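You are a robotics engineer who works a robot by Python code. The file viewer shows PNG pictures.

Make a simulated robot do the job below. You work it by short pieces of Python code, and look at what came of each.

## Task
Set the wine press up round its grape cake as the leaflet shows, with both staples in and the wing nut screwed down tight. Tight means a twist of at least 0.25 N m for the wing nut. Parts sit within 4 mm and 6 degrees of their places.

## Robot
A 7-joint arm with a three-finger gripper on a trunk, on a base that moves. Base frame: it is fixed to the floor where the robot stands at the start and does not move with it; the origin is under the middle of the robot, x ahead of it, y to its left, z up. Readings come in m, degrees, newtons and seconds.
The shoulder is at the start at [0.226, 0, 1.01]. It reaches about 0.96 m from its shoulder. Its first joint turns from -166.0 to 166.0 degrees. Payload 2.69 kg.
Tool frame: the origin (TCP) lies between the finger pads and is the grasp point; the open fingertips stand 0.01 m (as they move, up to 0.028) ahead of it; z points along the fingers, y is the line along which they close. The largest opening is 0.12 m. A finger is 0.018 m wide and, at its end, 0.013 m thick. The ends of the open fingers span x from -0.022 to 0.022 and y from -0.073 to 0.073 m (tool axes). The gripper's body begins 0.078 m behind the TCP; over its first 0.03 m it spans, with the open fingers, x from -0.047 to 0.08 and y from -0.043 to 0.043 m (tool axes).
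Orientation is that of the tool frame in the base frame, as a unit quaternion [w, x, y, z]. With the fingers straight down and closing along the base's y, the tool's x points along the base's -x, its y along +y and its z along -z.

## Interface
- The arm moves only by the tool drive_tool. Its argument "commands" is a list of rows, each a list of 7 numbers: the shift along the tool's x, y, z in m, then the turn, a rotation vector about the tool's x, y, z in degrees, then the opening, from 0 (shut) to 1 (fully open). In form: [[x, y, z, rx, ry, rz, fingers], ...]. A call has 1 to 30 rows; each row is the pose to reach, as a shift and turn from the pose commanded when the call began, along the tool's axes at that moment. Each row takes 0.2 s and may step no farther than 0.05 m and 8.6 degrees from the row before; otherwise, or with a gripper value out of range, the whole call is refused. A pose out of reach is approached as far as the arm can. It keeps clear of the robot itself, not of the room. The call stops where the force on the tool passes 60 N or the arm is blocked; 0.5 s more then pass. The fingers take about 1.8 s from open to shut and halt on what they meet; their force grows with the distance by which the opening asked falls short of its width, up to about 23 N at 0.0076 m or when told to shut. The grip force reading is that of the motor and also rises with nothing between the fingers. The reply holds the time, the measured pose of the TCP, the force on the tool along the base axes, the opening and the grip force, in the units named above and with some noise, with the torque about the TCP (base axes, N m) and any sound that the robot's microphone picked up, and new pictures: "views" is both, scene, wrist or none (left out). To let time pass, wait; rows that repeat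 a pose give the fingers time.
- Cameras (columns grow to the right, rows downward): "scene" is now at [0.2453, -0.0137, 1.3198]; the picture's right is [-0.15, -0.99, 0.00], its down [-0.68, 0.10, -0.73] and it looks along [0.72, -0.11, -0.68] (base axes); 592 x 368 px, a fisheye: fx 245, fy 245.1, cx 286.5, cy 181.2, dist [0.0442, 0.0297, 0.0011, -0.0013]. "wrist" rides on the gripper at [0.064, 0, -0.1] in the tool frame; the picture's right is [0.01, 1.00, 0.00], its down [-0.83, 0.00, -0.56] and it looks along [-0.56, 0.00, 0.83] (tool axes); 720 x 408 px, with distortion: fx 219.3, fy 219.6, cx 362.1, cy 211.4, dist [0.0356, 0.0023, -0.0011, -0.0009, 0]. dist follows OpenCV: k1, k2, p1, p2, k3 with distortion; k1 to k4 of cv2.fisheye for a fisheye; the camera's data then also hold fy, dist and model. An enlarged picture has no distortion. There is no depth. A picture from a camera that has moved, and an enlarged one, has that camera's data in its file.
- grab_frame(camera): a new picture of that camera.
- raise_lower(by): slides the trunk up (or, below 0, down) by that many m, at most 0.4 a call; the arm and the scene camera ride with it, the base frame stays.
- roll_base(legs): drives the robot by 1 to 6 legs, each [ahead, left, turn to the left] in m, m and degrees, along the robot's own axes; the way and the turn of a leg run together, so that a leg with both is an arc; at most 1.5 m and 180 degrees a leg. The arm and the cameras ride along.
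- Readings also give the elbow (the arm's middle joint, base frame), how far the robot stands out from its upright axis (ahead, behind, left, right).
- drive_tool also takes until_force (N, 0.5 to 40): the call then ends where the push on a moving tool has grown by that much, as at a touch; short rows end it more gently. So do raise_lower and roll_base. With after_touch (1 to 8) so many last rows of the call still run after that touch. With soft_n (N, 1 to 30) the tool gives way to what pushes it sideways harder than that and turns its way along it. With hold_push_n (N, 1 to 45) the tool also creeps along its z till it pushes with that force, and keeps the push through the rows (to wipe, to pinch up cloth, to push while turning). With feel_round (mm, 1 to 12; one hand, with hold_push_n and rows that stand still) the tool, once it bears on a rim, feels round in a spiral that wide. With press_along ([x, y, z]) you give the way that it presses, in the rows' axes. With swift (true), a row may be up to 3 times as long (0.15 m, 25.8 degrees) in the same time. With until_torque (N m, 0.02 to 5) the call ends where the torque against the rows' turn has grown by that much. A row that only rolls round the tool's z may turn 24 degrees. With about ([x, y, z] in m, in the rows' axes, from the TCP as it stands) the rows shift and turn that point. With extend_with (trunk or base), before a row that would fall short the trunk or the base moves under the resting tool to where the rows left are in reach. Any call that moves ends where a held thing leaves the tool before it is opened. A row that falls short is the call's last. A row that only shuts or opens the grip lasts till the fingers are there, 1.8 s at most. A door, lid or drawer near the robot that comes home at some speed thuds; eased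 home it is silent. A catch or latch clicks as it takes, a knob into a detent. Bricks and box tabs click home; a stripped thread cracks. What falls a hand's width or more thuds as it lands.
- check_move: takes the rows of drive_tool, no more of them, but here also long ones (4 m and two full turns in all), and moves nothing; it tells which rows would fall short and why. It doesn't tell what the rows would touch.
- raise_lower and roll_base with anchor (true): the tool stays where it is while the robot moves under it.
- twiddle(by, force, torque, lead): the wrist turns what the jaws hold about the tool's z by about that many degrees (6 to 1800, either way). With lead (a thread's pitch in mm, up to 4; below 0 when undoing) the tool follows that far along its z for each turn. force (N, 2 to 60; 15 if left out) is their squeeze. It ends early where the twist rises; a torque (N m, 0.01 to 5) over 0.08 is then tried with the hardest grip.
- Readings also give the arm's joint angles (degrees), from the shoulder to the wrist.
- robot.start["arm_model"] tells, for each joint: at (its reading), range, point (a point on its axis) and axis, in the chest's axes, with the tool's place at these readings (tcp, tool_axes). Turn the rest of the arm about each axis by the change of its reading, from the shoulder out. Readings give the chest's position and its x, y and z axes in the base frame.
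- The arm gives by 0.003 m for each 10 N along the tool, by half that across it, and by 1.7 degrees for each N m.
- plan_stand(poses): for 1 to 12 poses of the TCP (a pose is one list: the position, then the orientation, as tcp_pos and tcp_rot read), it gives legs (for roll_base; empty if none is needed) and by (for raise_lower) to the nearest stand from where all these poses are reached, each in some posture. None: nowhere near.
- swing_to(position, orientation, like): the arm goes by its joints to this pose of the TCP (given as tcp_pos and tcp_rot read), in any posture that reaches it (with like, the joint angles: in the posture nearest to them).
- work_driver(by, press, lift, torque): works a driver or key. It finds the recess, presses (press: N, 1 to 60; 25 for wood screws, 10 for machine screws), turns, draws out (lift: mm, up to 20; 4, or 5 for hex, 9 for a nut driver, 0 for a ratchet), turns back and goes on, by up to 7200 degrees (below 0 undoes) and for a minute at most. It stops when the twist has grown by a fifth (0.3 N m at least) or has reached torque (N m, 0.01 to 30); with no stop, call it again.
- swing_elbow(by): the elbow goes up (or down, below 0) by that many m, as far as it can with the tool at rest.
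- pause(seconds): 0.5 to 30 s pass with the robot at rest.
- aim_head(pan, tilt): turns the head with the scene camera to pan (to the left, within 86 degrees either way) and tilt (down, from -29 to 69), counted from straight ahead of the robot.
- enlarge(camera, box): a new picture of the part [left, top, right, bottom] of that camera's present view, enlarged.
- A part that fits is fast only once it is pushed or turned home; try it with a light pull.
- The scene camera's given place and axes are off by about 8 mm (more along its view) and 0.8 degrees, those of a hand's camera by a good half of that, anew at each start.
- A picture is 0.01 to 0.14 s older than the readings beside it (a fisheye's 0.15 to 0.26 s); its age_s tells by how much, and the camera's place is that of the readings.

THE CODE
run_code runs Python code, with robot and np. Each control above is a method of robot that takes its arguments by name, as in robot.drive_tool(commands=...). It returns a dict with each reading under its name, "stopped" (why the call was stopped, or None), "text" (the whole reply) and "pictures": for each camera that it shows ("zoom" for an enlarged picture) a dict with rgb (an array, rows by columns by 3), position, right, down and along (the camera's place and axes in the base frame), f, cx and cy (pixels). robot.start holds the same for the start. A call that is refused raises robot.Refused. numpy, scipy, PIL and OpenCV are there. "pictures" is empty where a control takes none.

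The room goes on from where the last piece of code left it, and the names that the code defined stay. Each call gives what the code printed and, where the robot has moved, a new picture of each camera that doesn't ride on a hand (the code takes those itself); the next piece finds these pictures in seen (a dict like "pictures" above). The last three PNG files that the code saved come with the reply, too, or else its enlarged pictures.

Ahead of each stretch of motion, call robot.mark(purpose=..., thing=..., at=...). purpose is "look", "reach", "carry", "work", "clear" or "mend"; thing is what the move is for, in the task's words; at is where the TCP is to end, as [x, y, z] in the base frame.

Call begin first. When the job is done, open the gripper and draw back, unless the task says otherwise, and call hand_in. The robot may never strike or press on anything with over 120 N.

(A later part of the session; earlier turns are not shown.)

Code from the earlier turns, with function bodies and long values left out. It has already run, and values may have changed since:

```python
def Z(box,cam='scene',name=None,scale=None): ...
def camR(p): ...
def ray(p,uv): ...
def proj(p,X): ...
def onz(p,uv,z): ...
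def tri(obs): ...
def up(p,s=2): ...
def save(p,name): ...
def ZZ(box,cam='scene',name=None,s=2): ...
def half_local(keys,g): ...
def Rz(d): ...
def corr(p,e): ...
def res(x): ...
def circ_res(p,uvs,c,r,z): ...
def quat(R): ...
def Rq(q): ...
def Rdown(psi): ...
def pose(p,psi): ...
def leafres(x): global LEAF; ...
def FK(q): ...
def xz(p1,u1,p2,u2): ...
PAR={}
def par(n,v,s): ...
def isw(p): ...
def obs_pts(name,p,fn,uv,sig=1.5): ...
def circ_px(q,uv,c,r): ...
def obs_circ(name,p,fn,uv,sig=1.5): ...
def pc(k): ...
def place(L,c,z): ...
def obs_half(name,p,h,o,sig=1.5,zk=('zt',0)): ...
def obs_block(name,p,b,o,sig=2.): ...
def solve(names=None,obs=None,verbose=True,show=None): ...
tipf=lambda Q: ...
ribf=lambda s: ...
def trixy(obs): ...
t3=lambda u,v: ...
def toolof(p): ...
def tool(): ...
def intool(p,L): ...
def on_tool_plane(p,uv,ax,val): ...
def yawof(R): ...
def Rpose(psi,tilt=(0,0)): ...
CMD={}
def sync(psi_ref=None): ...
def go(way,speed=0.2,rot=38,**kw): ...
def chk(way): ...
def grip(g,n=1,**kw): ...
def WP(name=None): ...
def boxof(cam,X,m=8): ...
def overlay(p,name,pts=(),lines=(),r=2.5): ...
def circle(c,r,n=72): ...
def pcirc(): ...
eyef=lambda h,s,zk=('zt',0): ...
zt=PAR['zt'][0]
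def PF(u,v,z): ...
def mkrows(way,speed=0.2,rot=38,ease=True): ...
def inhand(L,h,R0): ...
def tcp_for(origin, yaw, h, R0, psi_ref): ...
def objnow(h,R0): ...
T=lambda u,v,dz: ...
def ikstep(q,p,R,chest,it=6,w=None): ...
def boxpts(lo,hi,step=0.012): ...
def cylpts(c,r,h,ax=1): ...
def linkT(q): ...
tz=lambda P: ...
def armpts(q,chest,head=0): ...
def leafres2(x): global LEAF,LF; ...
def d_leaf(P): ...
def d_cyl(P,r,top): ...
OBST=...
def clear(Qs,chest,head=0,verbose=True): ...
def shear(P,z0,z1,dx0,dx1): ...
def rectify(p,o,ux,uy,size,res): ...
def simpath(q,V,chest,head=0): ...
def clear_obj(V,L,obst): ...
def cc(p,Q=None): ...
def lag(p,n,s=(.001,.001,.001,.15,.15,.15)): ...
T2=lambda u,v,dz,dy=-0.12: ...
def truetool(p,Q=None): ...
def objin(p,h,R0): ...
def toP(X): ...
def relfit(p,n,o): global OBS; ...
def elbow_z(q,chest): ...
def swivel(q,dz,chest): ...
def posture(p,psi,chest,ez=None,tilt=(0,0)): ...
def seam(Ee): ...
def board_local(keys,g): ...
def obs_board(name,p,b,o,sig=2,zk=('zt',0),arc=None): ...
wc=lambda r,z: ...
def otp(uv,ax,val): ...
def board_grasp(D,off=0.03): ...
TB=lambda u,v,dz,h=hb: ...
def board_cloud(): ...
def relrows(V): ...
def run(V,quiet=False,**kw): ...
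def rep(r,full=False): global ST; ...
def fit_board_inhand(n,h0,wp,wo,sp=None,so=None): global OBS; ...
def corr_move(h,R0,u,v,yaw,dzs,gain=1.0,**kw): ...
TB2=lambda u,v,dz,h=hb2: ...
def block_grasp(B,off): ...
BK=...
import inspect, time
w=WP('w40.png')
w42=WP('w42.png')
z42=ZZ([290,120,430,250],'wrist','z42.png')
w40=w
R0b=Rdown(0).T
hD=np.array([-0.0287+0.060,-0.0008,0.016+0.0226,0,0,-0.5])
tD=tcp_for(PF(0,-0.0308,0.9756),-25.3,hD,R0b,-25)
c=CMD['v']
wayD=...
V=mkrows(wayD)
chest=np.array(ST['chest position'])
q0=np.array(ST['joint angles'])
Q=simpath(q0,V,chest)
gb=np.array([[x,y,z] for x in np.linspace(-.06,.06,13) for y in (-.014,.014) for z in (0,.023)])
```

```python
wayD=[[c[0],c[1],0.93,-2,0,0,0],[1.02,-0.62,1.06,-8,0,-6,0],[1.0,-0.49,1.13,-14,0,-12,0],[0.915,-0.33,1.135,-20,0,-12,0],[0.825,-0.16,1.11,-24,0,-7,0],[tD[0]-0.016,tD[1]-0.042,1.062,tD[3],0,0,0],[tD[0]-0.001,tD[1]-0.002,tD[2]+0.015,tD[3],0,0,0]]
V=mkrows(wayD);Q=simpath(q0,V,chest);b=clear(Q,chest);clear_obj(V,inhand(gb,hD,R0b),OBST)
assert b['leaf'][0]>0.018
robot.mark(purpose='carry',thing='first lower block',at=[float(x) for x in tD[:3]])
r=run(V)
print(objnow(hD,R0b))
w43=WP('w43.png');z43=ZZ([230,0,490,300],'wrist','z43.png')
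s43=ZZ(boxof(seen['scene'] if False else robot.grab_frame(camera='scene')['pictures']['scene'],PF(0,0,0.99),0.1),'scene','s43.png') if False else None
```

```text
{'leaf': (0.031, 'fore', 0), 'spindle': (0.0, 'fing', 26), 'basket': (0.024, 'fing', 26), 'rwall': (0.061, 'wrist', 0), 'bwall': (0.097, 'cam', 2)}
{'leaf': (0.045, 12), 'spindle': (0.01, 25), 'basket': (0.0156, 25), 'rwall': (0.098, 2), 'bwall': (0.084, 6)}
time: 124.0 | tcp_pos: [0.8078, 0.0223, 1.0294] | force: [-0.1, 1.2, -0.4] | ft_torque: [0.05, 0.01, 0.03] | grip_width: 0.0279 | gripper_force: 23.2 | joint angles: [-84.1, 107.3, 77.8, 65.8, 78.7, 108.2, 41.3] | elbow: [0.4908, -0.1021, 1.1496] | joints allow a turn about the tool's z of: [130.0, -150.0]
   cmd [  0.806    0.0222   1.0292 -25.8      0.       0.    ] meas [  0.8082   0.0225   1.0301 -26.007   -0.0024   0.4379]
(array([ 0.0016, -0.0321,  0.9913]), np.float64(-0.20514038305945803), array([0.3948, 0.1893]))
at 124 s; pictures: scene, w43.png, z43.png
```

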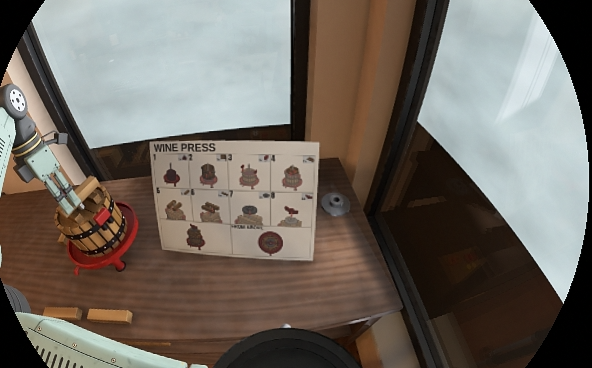

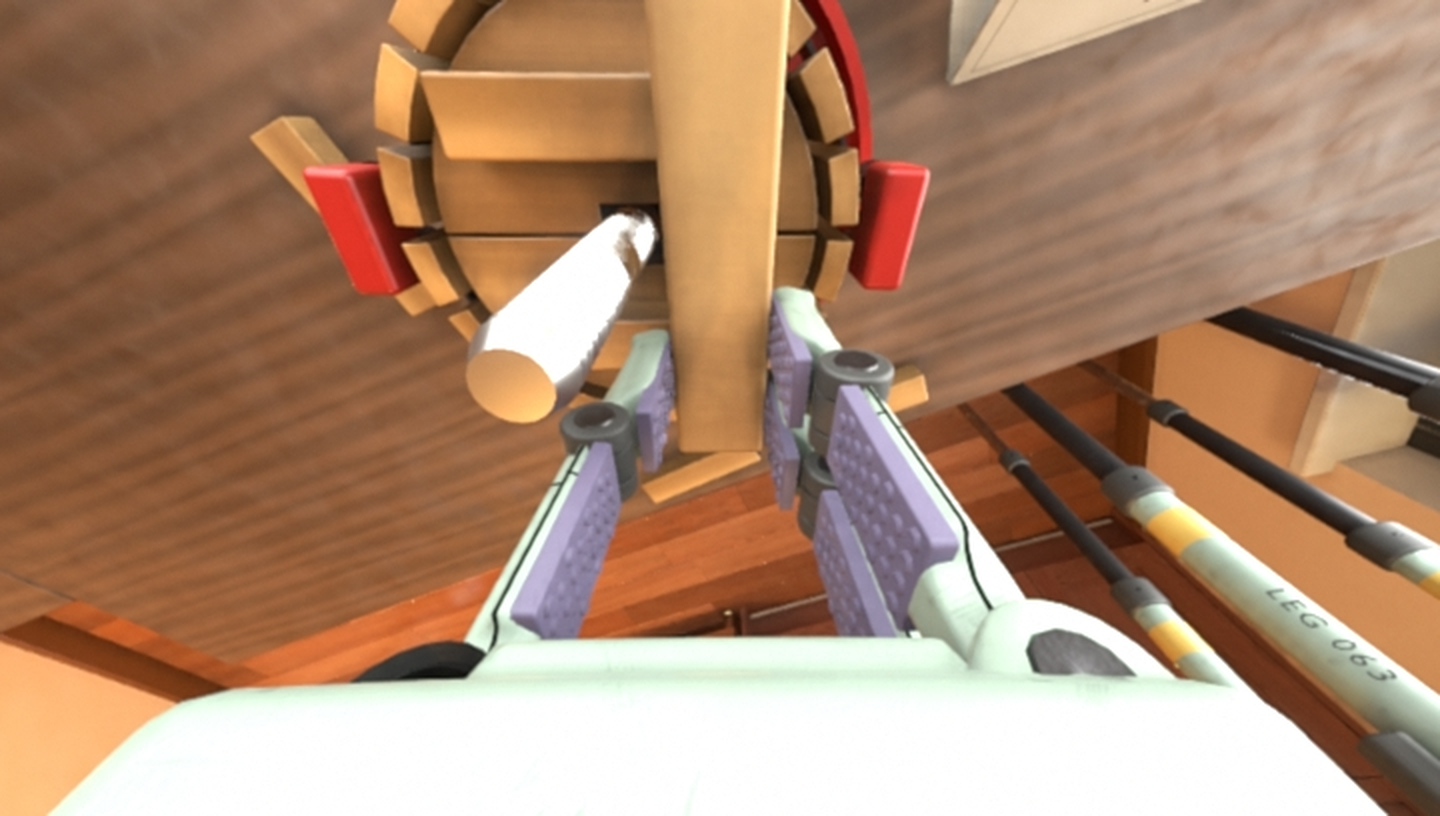

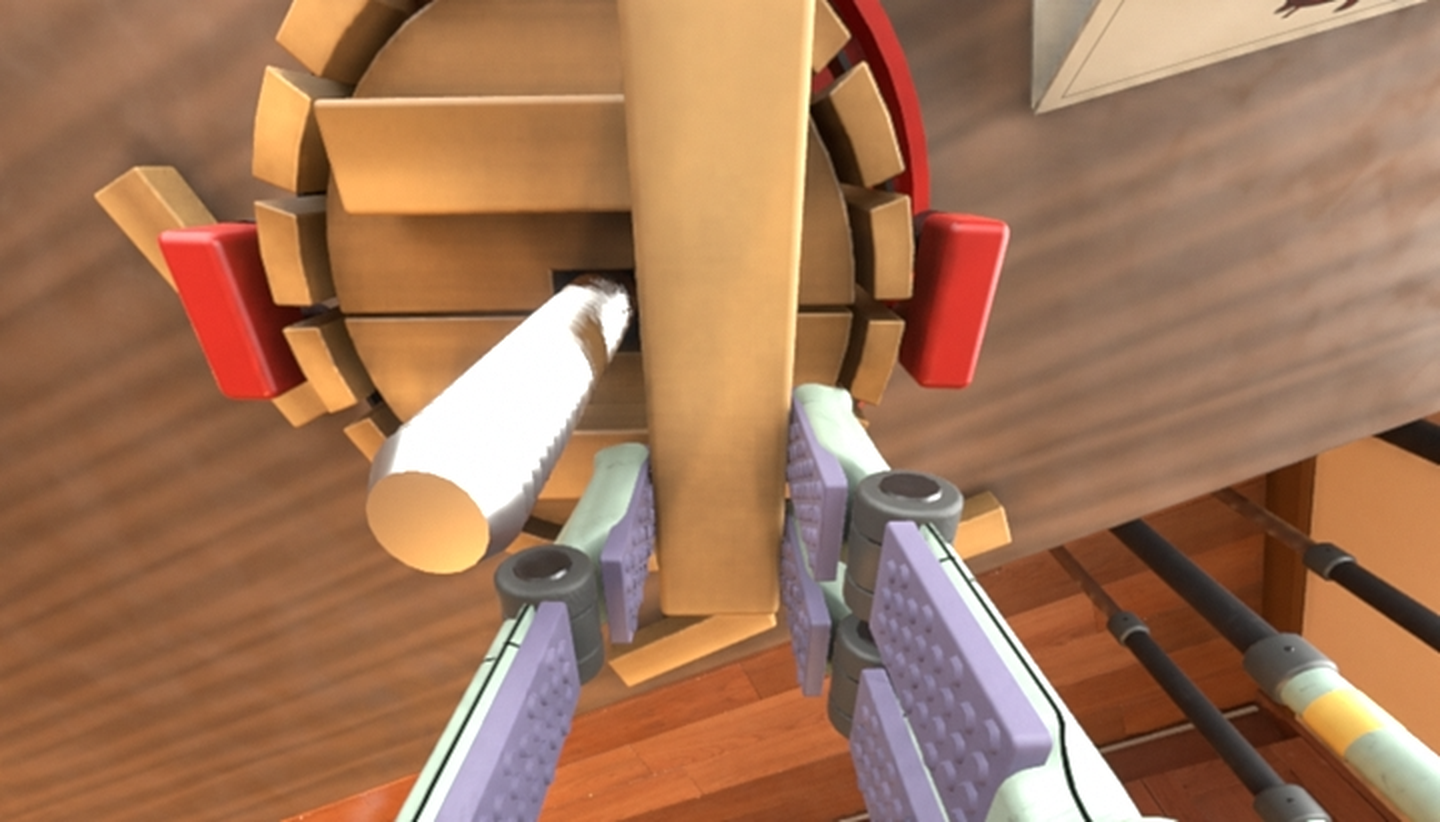

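```python
print({k:PAR[k] for k in PAR if k in ('zc','D1p','H1p','H2p','zf','bd','dd','P')}, [k for k in PAR])
print('tip',toP(onz(cc(z43),(428,523),1.071)))
for z in (0.945,0.95,0.955):print('seam',z,toP(onz(cc(z43),[(343,315),(850,311),(552,270)],z)))
print('batten',toP(onz(cc(z43),[(315,101),(622,96)],0.9756)))
a=ZZ([240,222,302,262],'scene','l1.png');b=ZZ([155,190,235,228],'scene','l2.png');b=ZZ([230,188,318,230],'scene','l3.png')
```

```text
{'bd': array([0.1186, 0.0267, 0.0226]), 'P': array([  0.8487,   0.0392, -25.3025]), 'H1p': array([  0.8492,   0.0387, -25.5514]), 'zf': array([0.8361]), 'H2p': array([  0.8499,   0.0396, 154.9362]), 'D1p': array([  0.8484,   0.0399, 154.6207]), 'zc': array([0.9353])} ['es', 'ew', 'zt', 'g', 'H1', 'H2', 'A', 'B', 'C', 'bd', 'P', 'cake', 'cakeb', 'rim', 'tip', 'rib', 'H1b', 'eye', 'hh', 'lag', 'H2b', 'zt2', 'H1p', 'zf', 'lw7', 'ls7', 'ls6', 'hh2', 'lw8', 'lw9', 'H2p', 'lw10', 'ls10', 'bg', 'D1', 'D2', 'Wa', 'wg', 'hb1', 'D1p', 'zc', 'ls22', 'Db', 'hb2']
tip [[-0.0012 -0.0002  1.071 ]]
seam 0.945 [[-0.0041  0.0728  0.945 ]
 [-0.0044 -0.0693  0.945 ]
 [ 0.0068  0.0126  0.945 ]]
seam 0.95 [[-0.0031  0.0699  0.95  ]
 [-0.0034 -0.0683  0.95  ]
 [ 0.0074  0.0114  0.95  ]]
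seam 0.955 [[-0.0022  0.0671  0.955 ]
 [-0.0025 -0.0673  0.955 ]
 [ 0.0081  0.0102  0.955 ]]
batten [[ 0.0415  0.047   0.9756]
 [ 0.0419 -0.0137  0.9756]]
at 124 s; pictures: l1.png, l2.png, l3.png
```

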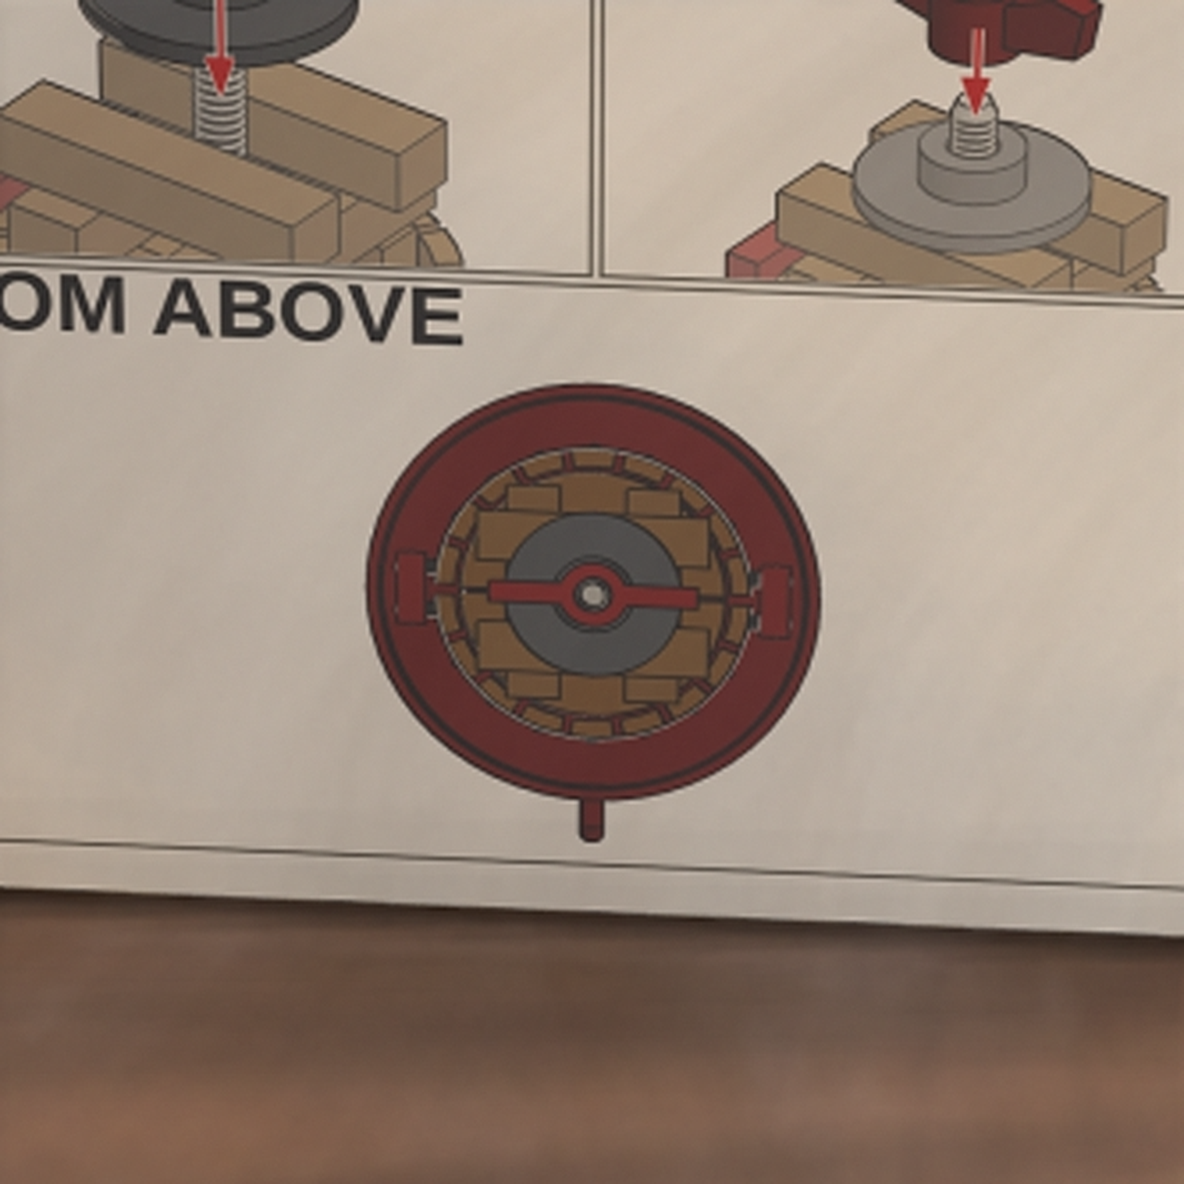

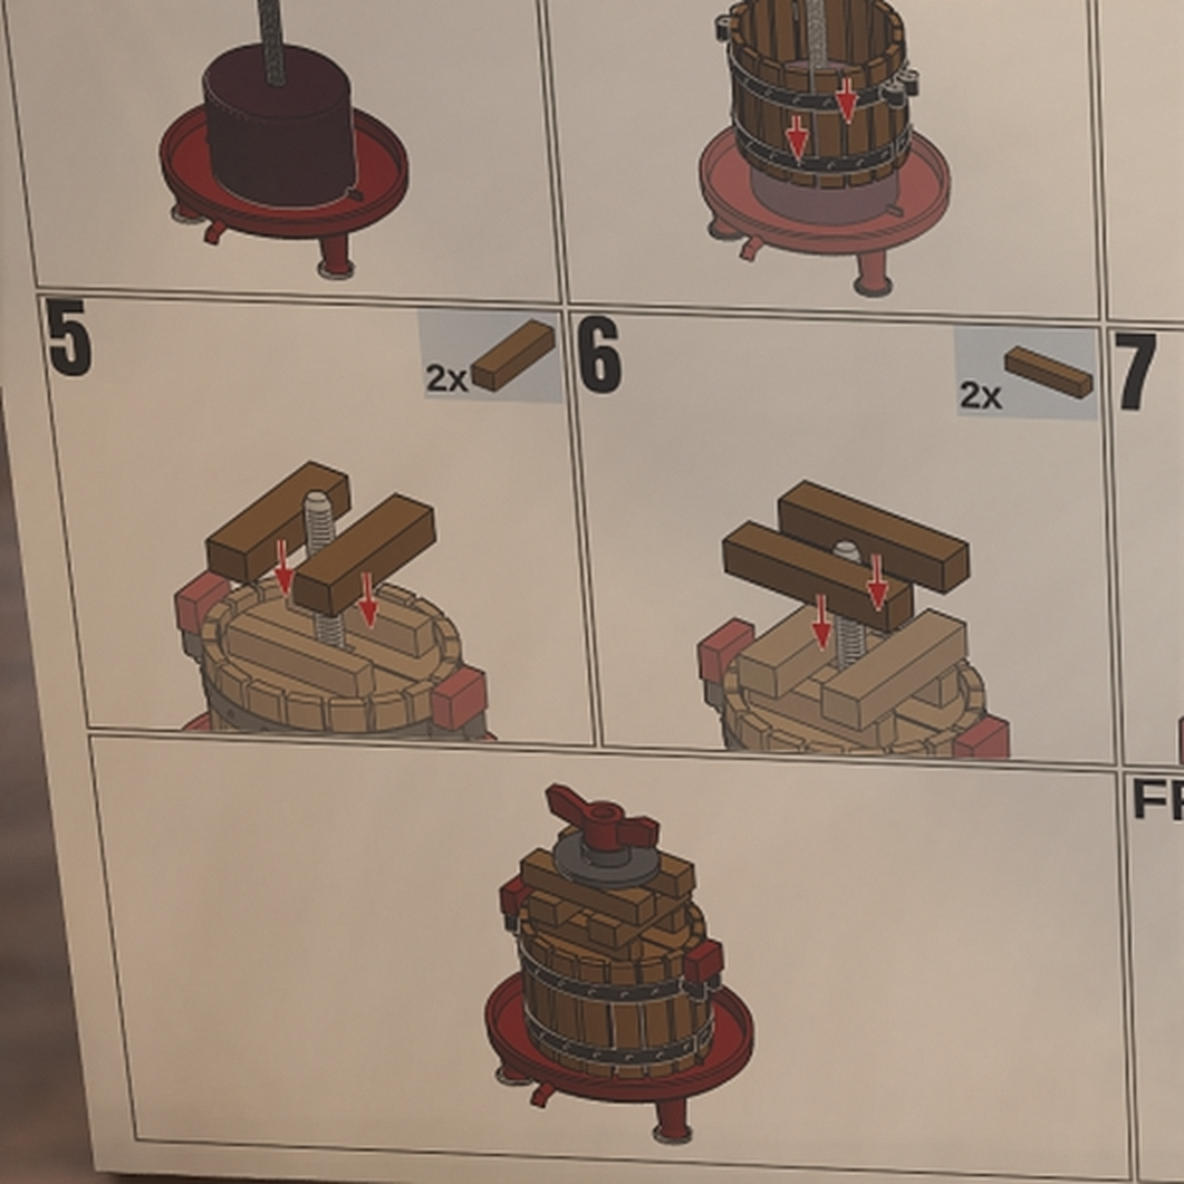

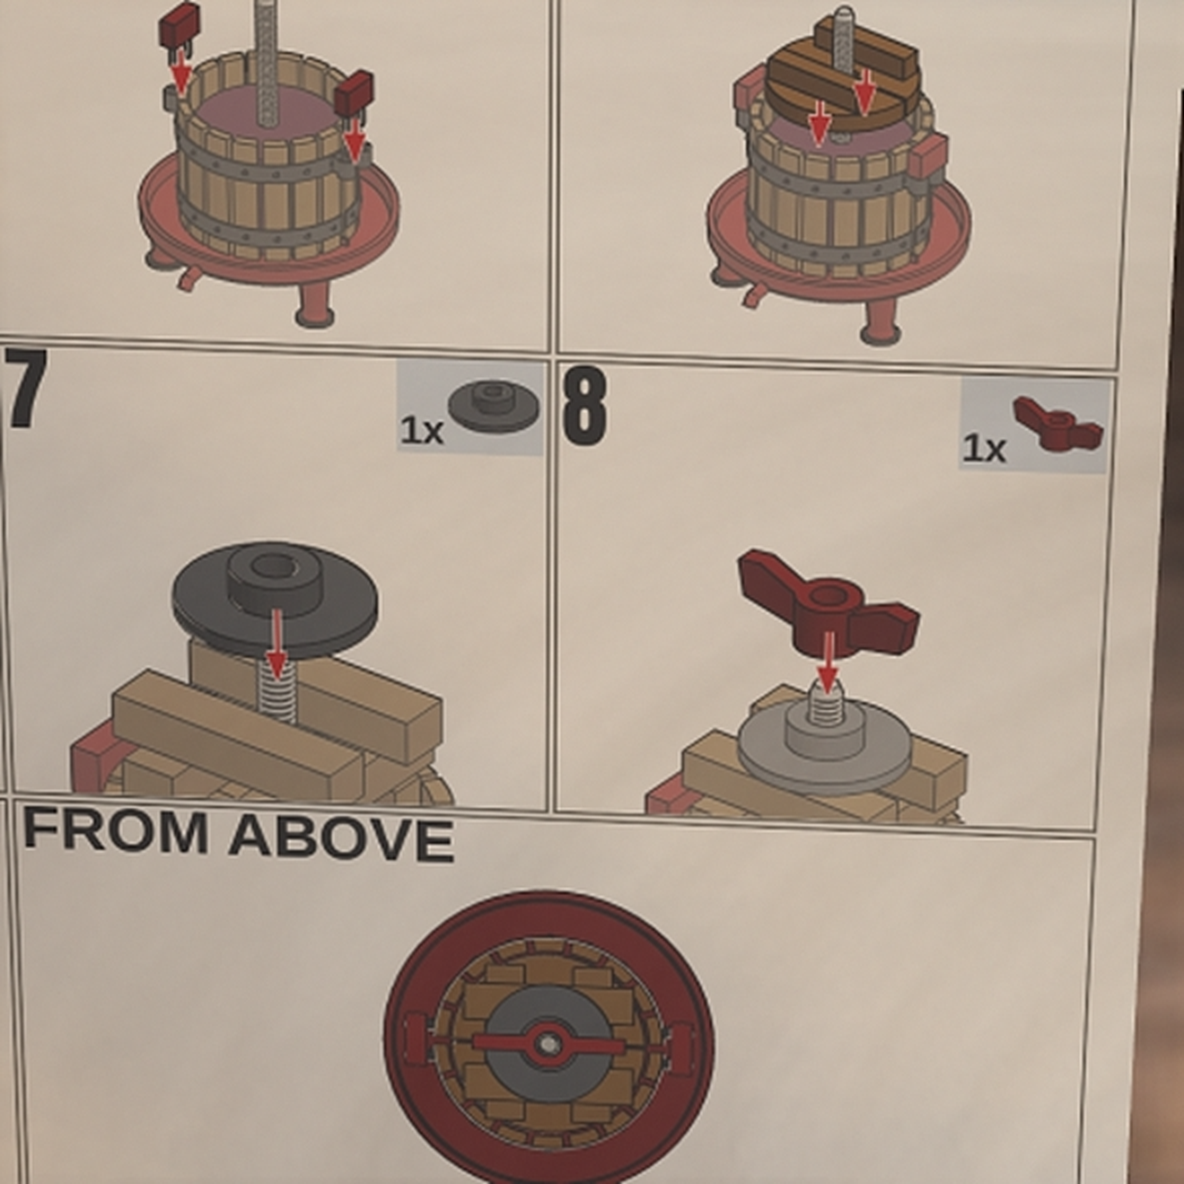

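```python
r=corr_move(hD,R0b,-0.002,-0.0309,0.0,[-0.004,-0.008,-0.0115,-0.014,-0.016,-0.0175,-0.019],until_force=3)
z44=ZZ([230,0,490,300],'wrist','z44.png')
```

```text
time: 125.8 | tcp_pos: [0.8061, 0.0252, 1.0149] | force: [-0.3, -0.5, 0.3] | ft_torque: [-0.01, -0.04, 0.0] | grip_width: 0.0279 | gripper_force: 23.0 | joint angles: [-85.2, 106.0, 78.2, 67.6, 79.1, 106.9, 40.8] | elbow: [0.4867, -0.0958, 1.146] | joints allow a turn about the tool's z of: [130.0, -170.0] | stopped in row 7: the force on the tool changed by as much as was asked; the commanded pose now lies on the row's line, as far along as the tool got
   cmd [  0.8032   0.0248   1.0151 -25.5949   0.       0.    ] meas [  0.8051   0.0244   1.0151 -25.9588   0.0044   0.3767]
(array([-0.002 , -0.0316,  0.9763]), np.float64(-0.1568041772176656), array([0.3424, 0.157 ]))
at 126 s; pictures: scene, z44.png
```

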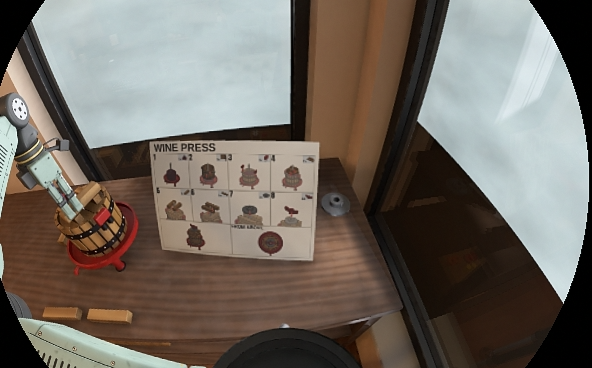

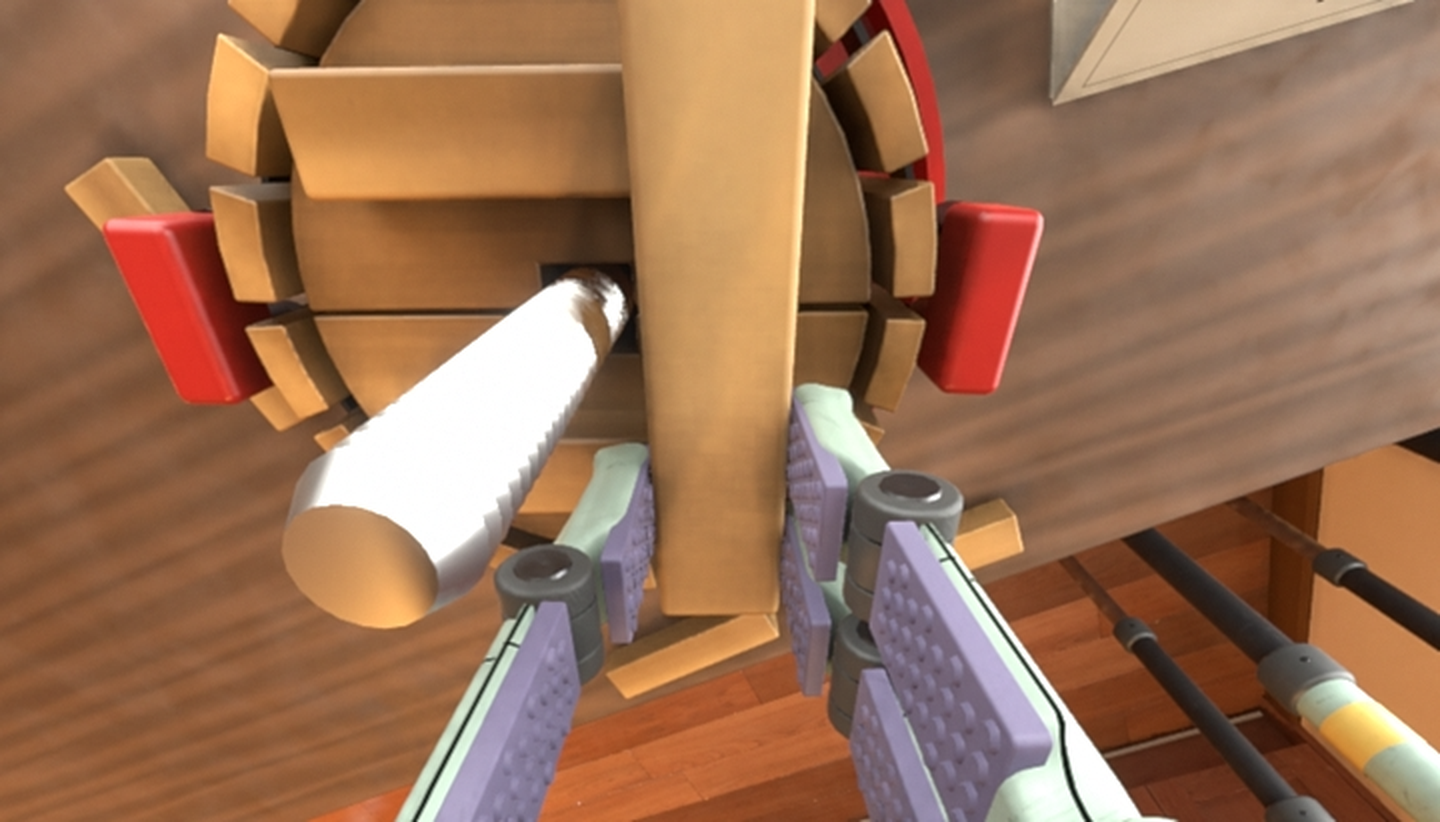

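```python
print('tip',toP(onz(cc(z44),(360,566),1.071)))
print('seam',toP(onz(cc(z44),[(312,313),(868,307)],0.955)))
print('batten',toP(onz(cc(z44),[(271,70),(622,64)],0.9756)))
chest=np.array(ST['chest position']);q0=np.array(ST['joint angles']);c=CMD['v'].copy()
for off in (0.03,-0.03):
    gB=block_grasp(PAR['B'],off);print(gB)
    way=[[c[0]-0.002,c[1],c[2]+0.025,c[3],0,0,.36],[c[0]-0.06,c[1]-0.005,1.06,c[3]+20,0,0,.38],[gB[0]+0.02,gB[1],1.0,gB[3]-25,0,0,.38],[gB[0],gB[1],0.87,gB[3],0,0,.38],[gB[0],gB[1],gB[2],gB[3],0,0,.38]]
    V=mkrows(way);Q=simpath(q0,V,chest);print(np.round(Q[::3]),np.round(Q[-1]));clear(Q,chest);r=chk(way)
    h=np.array([-off,0,0.0386,0,0,0]);t=tcp_for(PF(0,0.0308,0.9756),154.7,h,R0b,150);print(t)
    way2=way+[[gB[0],gB[1],0.95,gB[3]+10,0,0,0],[0.70,0.09,1.05,130,0,0,0],[t[0],t[1]+0.03,1.05,t[3],0,0,0],list(t)+[0]]
    V=mkrows(way2);Q=simpath(q0,V,chest);print(np.round(Q[-8:]));clear(Q,chest);r=chk(way2)
```

```text
tip [[-0.0007 -0.0009  1.071 ]]
seam [[-0.0025  0.0664  0.955 ]
 [-0.0023 -0.068   0.955 ]]
batten [[ 0.0412  0.0459  0.9756]
 [ 0.0417 -0.0153  0.9756]]
[ 0.6218  0.0069  0.8169 89.058 ]
[[ -86.  109.   79.   66.   77.  107.   42.]
 [ -96.  114.   79.   75.   69.  106.   21.]
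 [-104.  114.   78.   83.   67.  104.   -2.]
 [-111.  113.   77.   90.   67.  102.  -25.]
 [-115.  111.   78.   96.   68.   99.  -47.]
 [-119.  107.   86.  103.   73.   90.  -70.]
 [-119.  101.   94.  107.   81.   83.  -75.]] [-119.  100.   95.  107.   82.   82.  -76.]
{'leaf': (0.186, 'fing', 0), 'spindle': (0.005, 'fing', 0), 'basket': (0.03, 'fing', 0), 'rwall': (0.394, 'upper', 14), 'bwall': (0.312, 'cam', 0)}
20 every row is in reach
[  0.8347   0.0798   1.0142 154.7      0.       0.    ]
[[-102.  114.   84.   70.   69.  103.  -97.]
 [ -96.  114.   86.   62.   70.  104. -103.]
 [ -88.  114.   89.   54.   71.  105. -108.]
 [ -79.  114.   92.   42.   72.  106. -112.]
 [ -64.  112.   97.   19.   76.  108. -109.]
 [ -68.  112.   96.   29.   74.  106. -117.]
 [ -73.  111.   95.   40.   72.  103. -123.]
 [ -74.  111.   95.   44.   72.  102. -125.]]
{'leaf': (0.185, 'fing', 0), 'spindle': (0.0, 'fing', 32), 'basket': (0.009, 'fing', 32), 'rwall': (0.391, 'upper', 22), 'bwall': (0.304, 'body', 30)}
30 every row is in reach
[ 0.6209 -0.0531  0.8169 89.058 ]
[[ -86.  109.   79.   66.   77.  107.   42.]
 [ -96.  114.   79.   75.   69.  106.   21.]
 [-105.  114.   77.   86.   66.  104.   -5.]
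 [-113.  113.   74.   98.   65.  102.  -32.]
 [-119.  111.   74.  107.   65.   98.  -56.]
 [-122.  107.   83.  115.   71.   89.  -78.]
 [-122.  102.   93.  118.   81.   82.  -84.]] [-122.  101.   94.  118.   82.   81.  -84.]
{'leaf': (0.173, 'fing', 19), 'spindle': (0.005, 'fing', 0), 'basket': (0.03, 'fing', 0), 'rwall': (0.388, 'upper', 14), 'bwall': (0.312, 'cam', 0)}
20 every row is in reach
[  0.889    0.0542   1.0142 154.7      0.       0.    ]
[[ -94.  114.   86.   61.   70.  105. -105.]
 [ -87.  114.   88.   54.   71.  105. -110.]
 [ -78.  113.   91.   44.   72.  106. -113.]
 [ -67.  113.   95.   29.   74.  107. -112.]
 [  -6.  104.  115.  -81.   94.  119.  -63.]
 [ -53.  110.   99.   11.   78.  108. -113.]
 [ -44.  107.  101.   -6.   81.  108. -105.]
 [ -41.  107.  101.  -11.   82.  108. -103.]]
{'leaf': (0.072, 'elbow', 31), 'spindle': (0.0, 'fing', 32), 'basket': (0.009, 'fing', 34), 'rwall': (0.271, 'elbow', 31), 'bwall': (0.25, 'body', 33)}
30 would fall short: row 28 (row 28: the arm is stretched; short by 0.019 m and 2.0 degrees; another posture of the arm reaches the last pose; with extend_with the robot looks for a place from which the rows are in reach)
at 126 s; pictures: scene
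```

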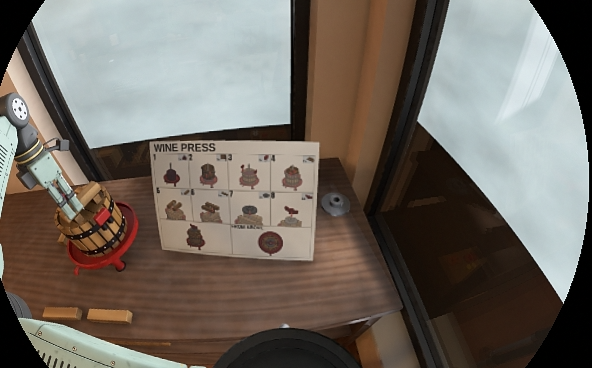

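```python
sB=ZZ(boxof('scene',np.r_[place(BK,PAR['B'],zt),place(BK,PAR['A'],zt)],10));overlay(sB,'sB.png',[place(BK,PAR['B'],zt),place(BK,PAR['A'],zt)])
robot.mark(purpose='clear',thing='first lower block',at=[float(c[0]),float(c[1]),float(c[2])])
r=grip(0.35)
z45=ZZ([230,0,490,300],'wrist','z45.png')
gB=block_grasp(PAR['B'],0.03)
robot.mark(purpose='reach',thing='second lower block',at=[float(x) for x in gB[:3]])
way=[[c[0]-0.003,c[1],c[2]+0.028,c[3],0,0,.35],[c[0]-0.06,c[1]-0.005,1.06,c[3]+20,0,0,.38],[gB[0]+0.02,gB[1],1.0,gB[3]-25,0,0,.38],[gB[0],gB[1],0.90,gB[3],0,0,.38],[gB[0],gB[1],0.85,gB[3],0,0,.38]]
r=go(way)
w46=WP();overlay(w46,'w46.png',[place(BK,PAR['B'],zt),place(BK,PAR['A'],zt)])
```

```text
time: 126.6 | tcp_pos: [0.8061, 0.0252, 1.0148] | force: [0.6, -0.3, 0.0] | mean force: [-0.52, -0.4, 0.1] | ft_torque: [0.0, -0.02, 0.05] | grip_width: 0.0423 | gripper_force: 0.0 | joint angles: [-85.2, 106.0, 78.2, 67.7, 79.1, 106.9, 40.8] | elbow: [0.4867, -0.0958, 1.146] | joints allow a turn about the tool's z of: [130.0, -170.0]
   cmd [  0.8032   0.0248   1.0151 -25.5949   0.       0.    ] meas [  0.8051   0.0243   1.0151 -25.967   -0.0049   0.377 ]
time: 131.0 | tcp_pos: [0.6251, 0.007, 0.8508] | force: [-0.9, 0.3, -0.1] | ft_torque: [0.01, 0.01, -0.03] | grip_width: 0.0452 | gripper_force: 0.0 | joint angles: [-118.3, 102.6, 92.0, 105.8, 78.3, 84.8, -75.0] | elbow: [0.2849, -0.1107, 1.1119] | joints allow a turn about the tool's z of: [240.0, -90.0]
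   cmd [ 0.6218  0.0069  0.85   89.058   0.      0.    ] meas [ 0.6246  0.0063  0.8517 88.7059 -0.2755  0.0286]
at 131 s; pictures: scene, sB.png, z45.png, w46.png
```

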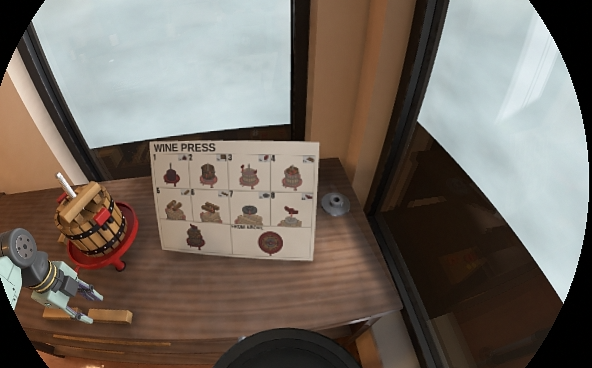

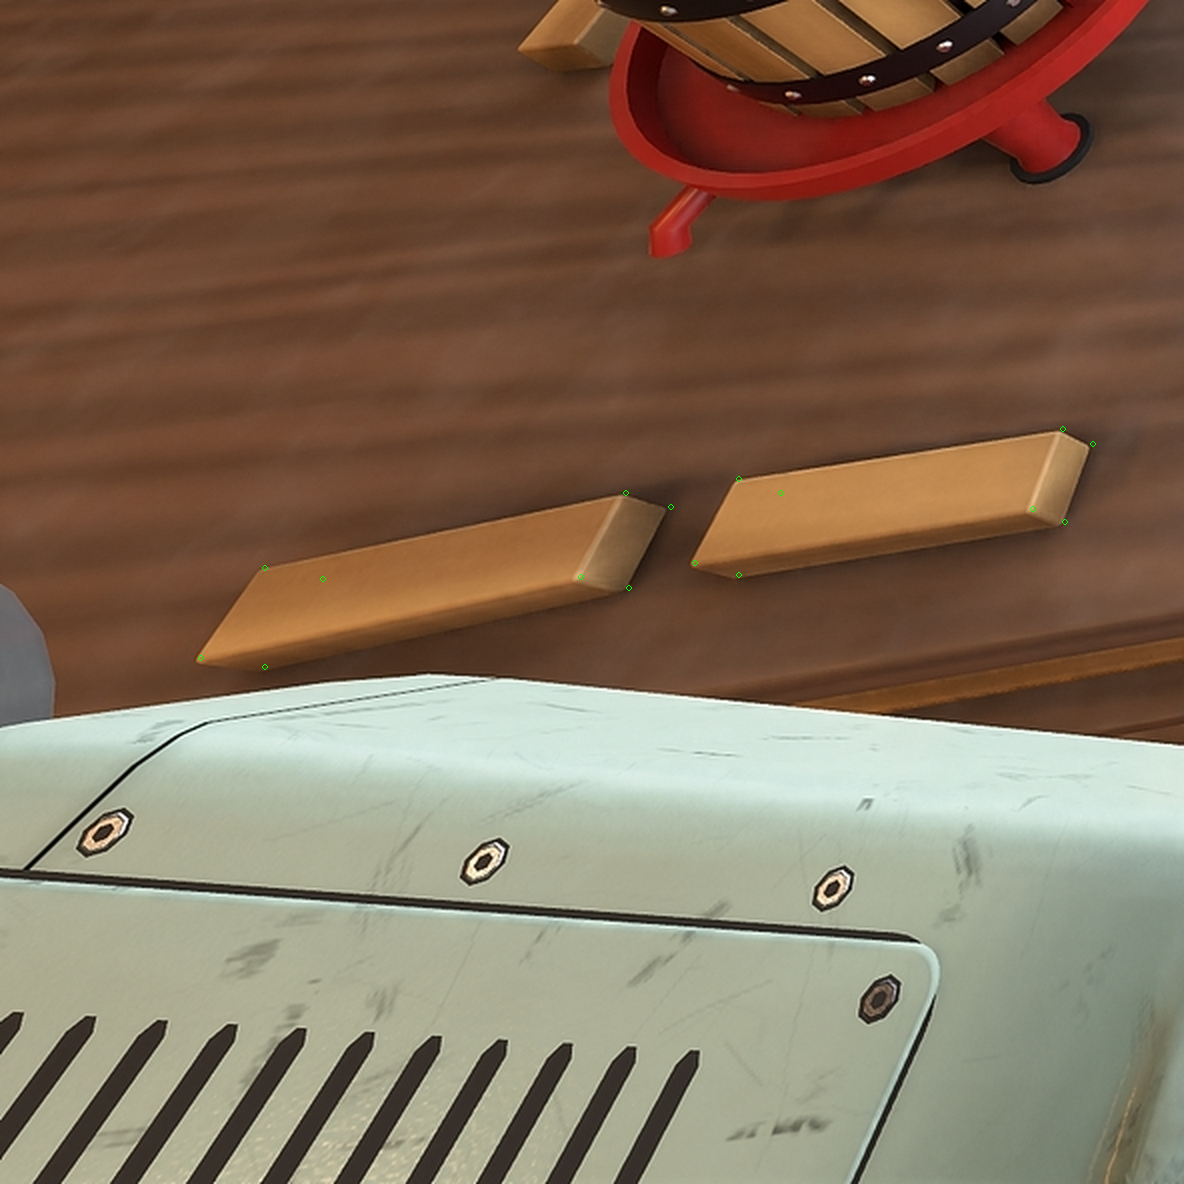

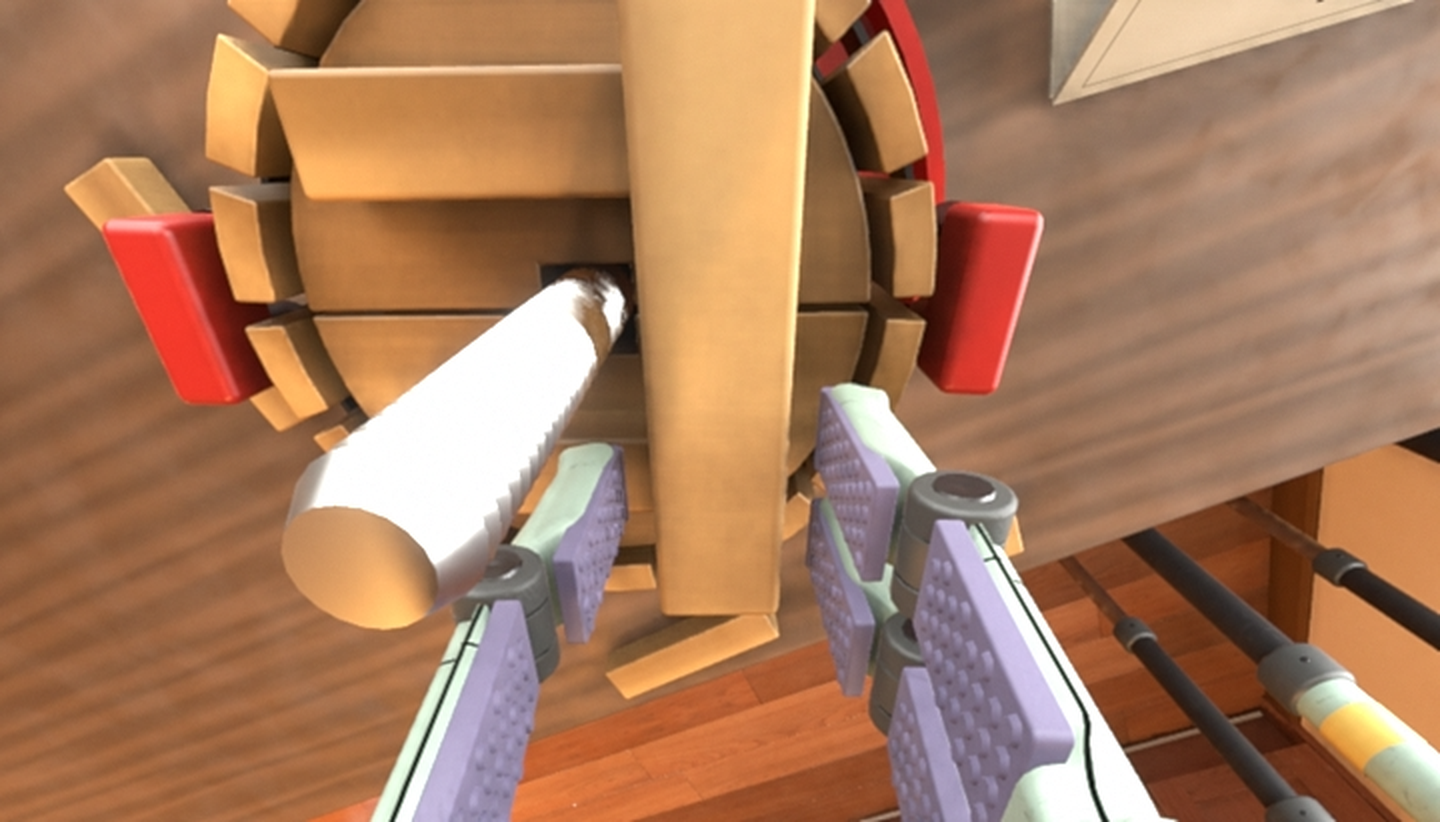

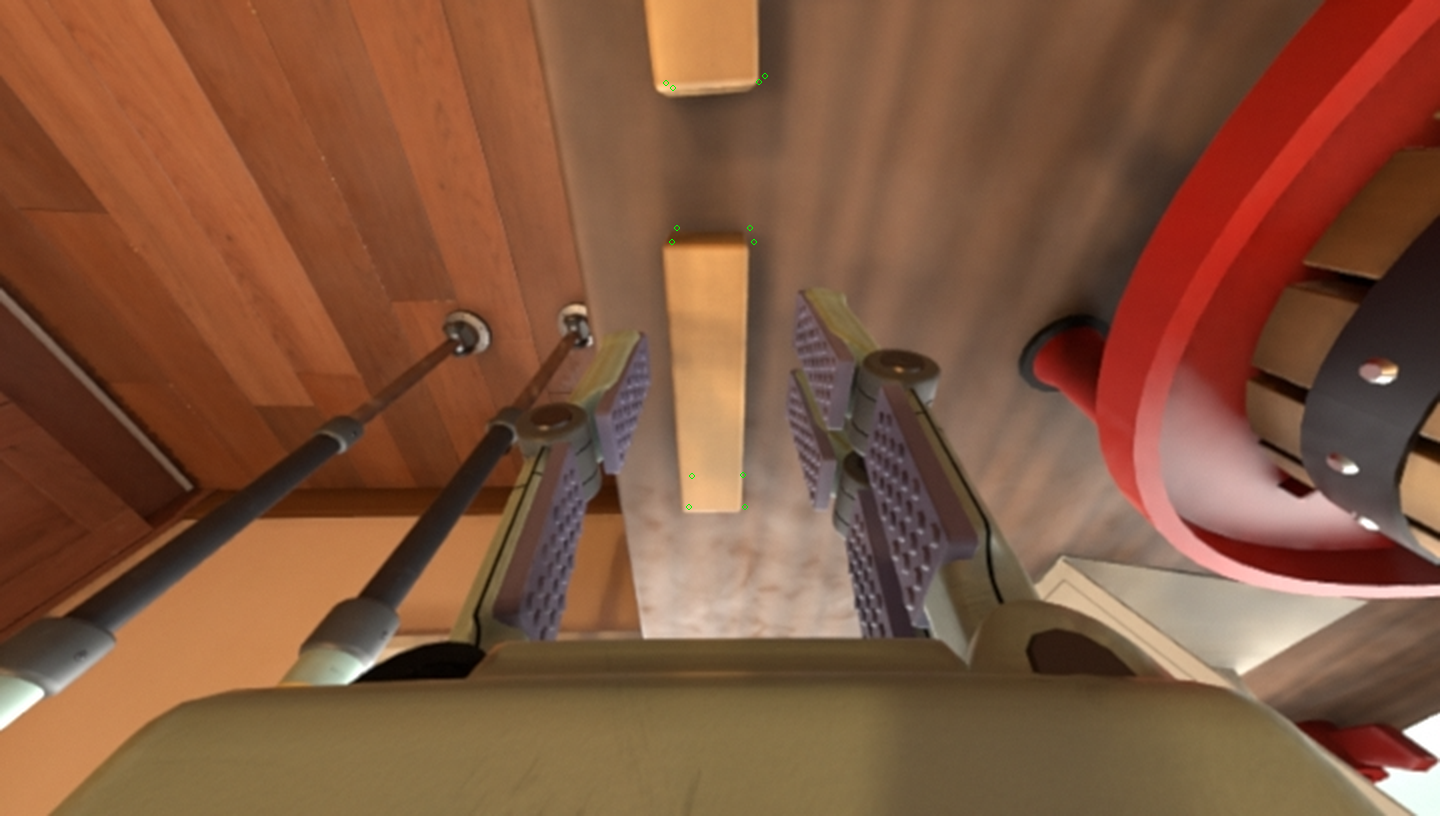

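```python
X=onz(cc(w46),[(664,247),(749,247),(684,512),(742,511)],zt+0.0226);print(X,X.mean(0))
m=sync();c=CMD['v'].copy()
tg=X.mean(0)+Rz(89.06)@[0.032,0,0]
d=tg[:2]-m[:2];print(d)
r=go([[c[0]+d[0],c[1]+d[1],0.833,c[3]+.3,0,0,.38],[c[0]+d[0],c[1]+d[1],0.8152,c[3]+.3,0,0,.36]],speed=0.08)
r=grip(0)
z47=ZZ([280,60,440,310],'wrist','z47.png')
```

```text
[[ 0.6063  0.0348  0.8004]
 [ 0.634   0.0343  0.8004]
 [ 0.6045 -0.0854  0.8004]
 [ 0.6323 -0.0856  0.8004]] [ 0.6193 -0.0255  0.8004]
[-0.0048  0.0002]
time: 132.3 | tcp_pos: [0.6208, 0.0095, 0.8163] | force: [0.0, -0.7, -0.5] | ft_torque: [0.02, 0.02, -0.04] | grip_width: 0.0452 | gripper_force: 0.1 | joint angles: [-118.6, 100.3, 95.3, 106.4, 81.4, 82.2, -75.5] | elbow: [0.2809, -0.1094, 1.0964] | joints allow a turn about the tool's z of: [240.0, -90.0]
   cmd [ 0.6171  0.0071  0.8152 89.358   0.      0.    ] meas [ 0.6192  0.008   0.8149 89.1814 -0.2745  0.0899]
time: 133.3 | tcp_pos: [0.6209, 0.0095, 0.8165] | force: [0.0, -0.8, 0.5] | mean force: [0.06, -0.1, 0.06] | ft_torque: [0.04, -0.04, 0.03] | grip_width: 0.028 | gripper_force: 23.1 | joint angles: [-118.6, 100.3, 95.3, 106.4, 81.4, 82.2, -75.5] | elbow: [0.2809, -0.1094, 1.0964] | joints allow a turn about the tool's z of: [240.0, -90.0]
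   cmd [ 0.6171  0.0071  0.8152 89.358   0.      0.    ] meas [ 0.6193  0.0081  0.8151 89.1845 -0.2541  0.0386]
at 133 s; pictures: scene, z47.png
```

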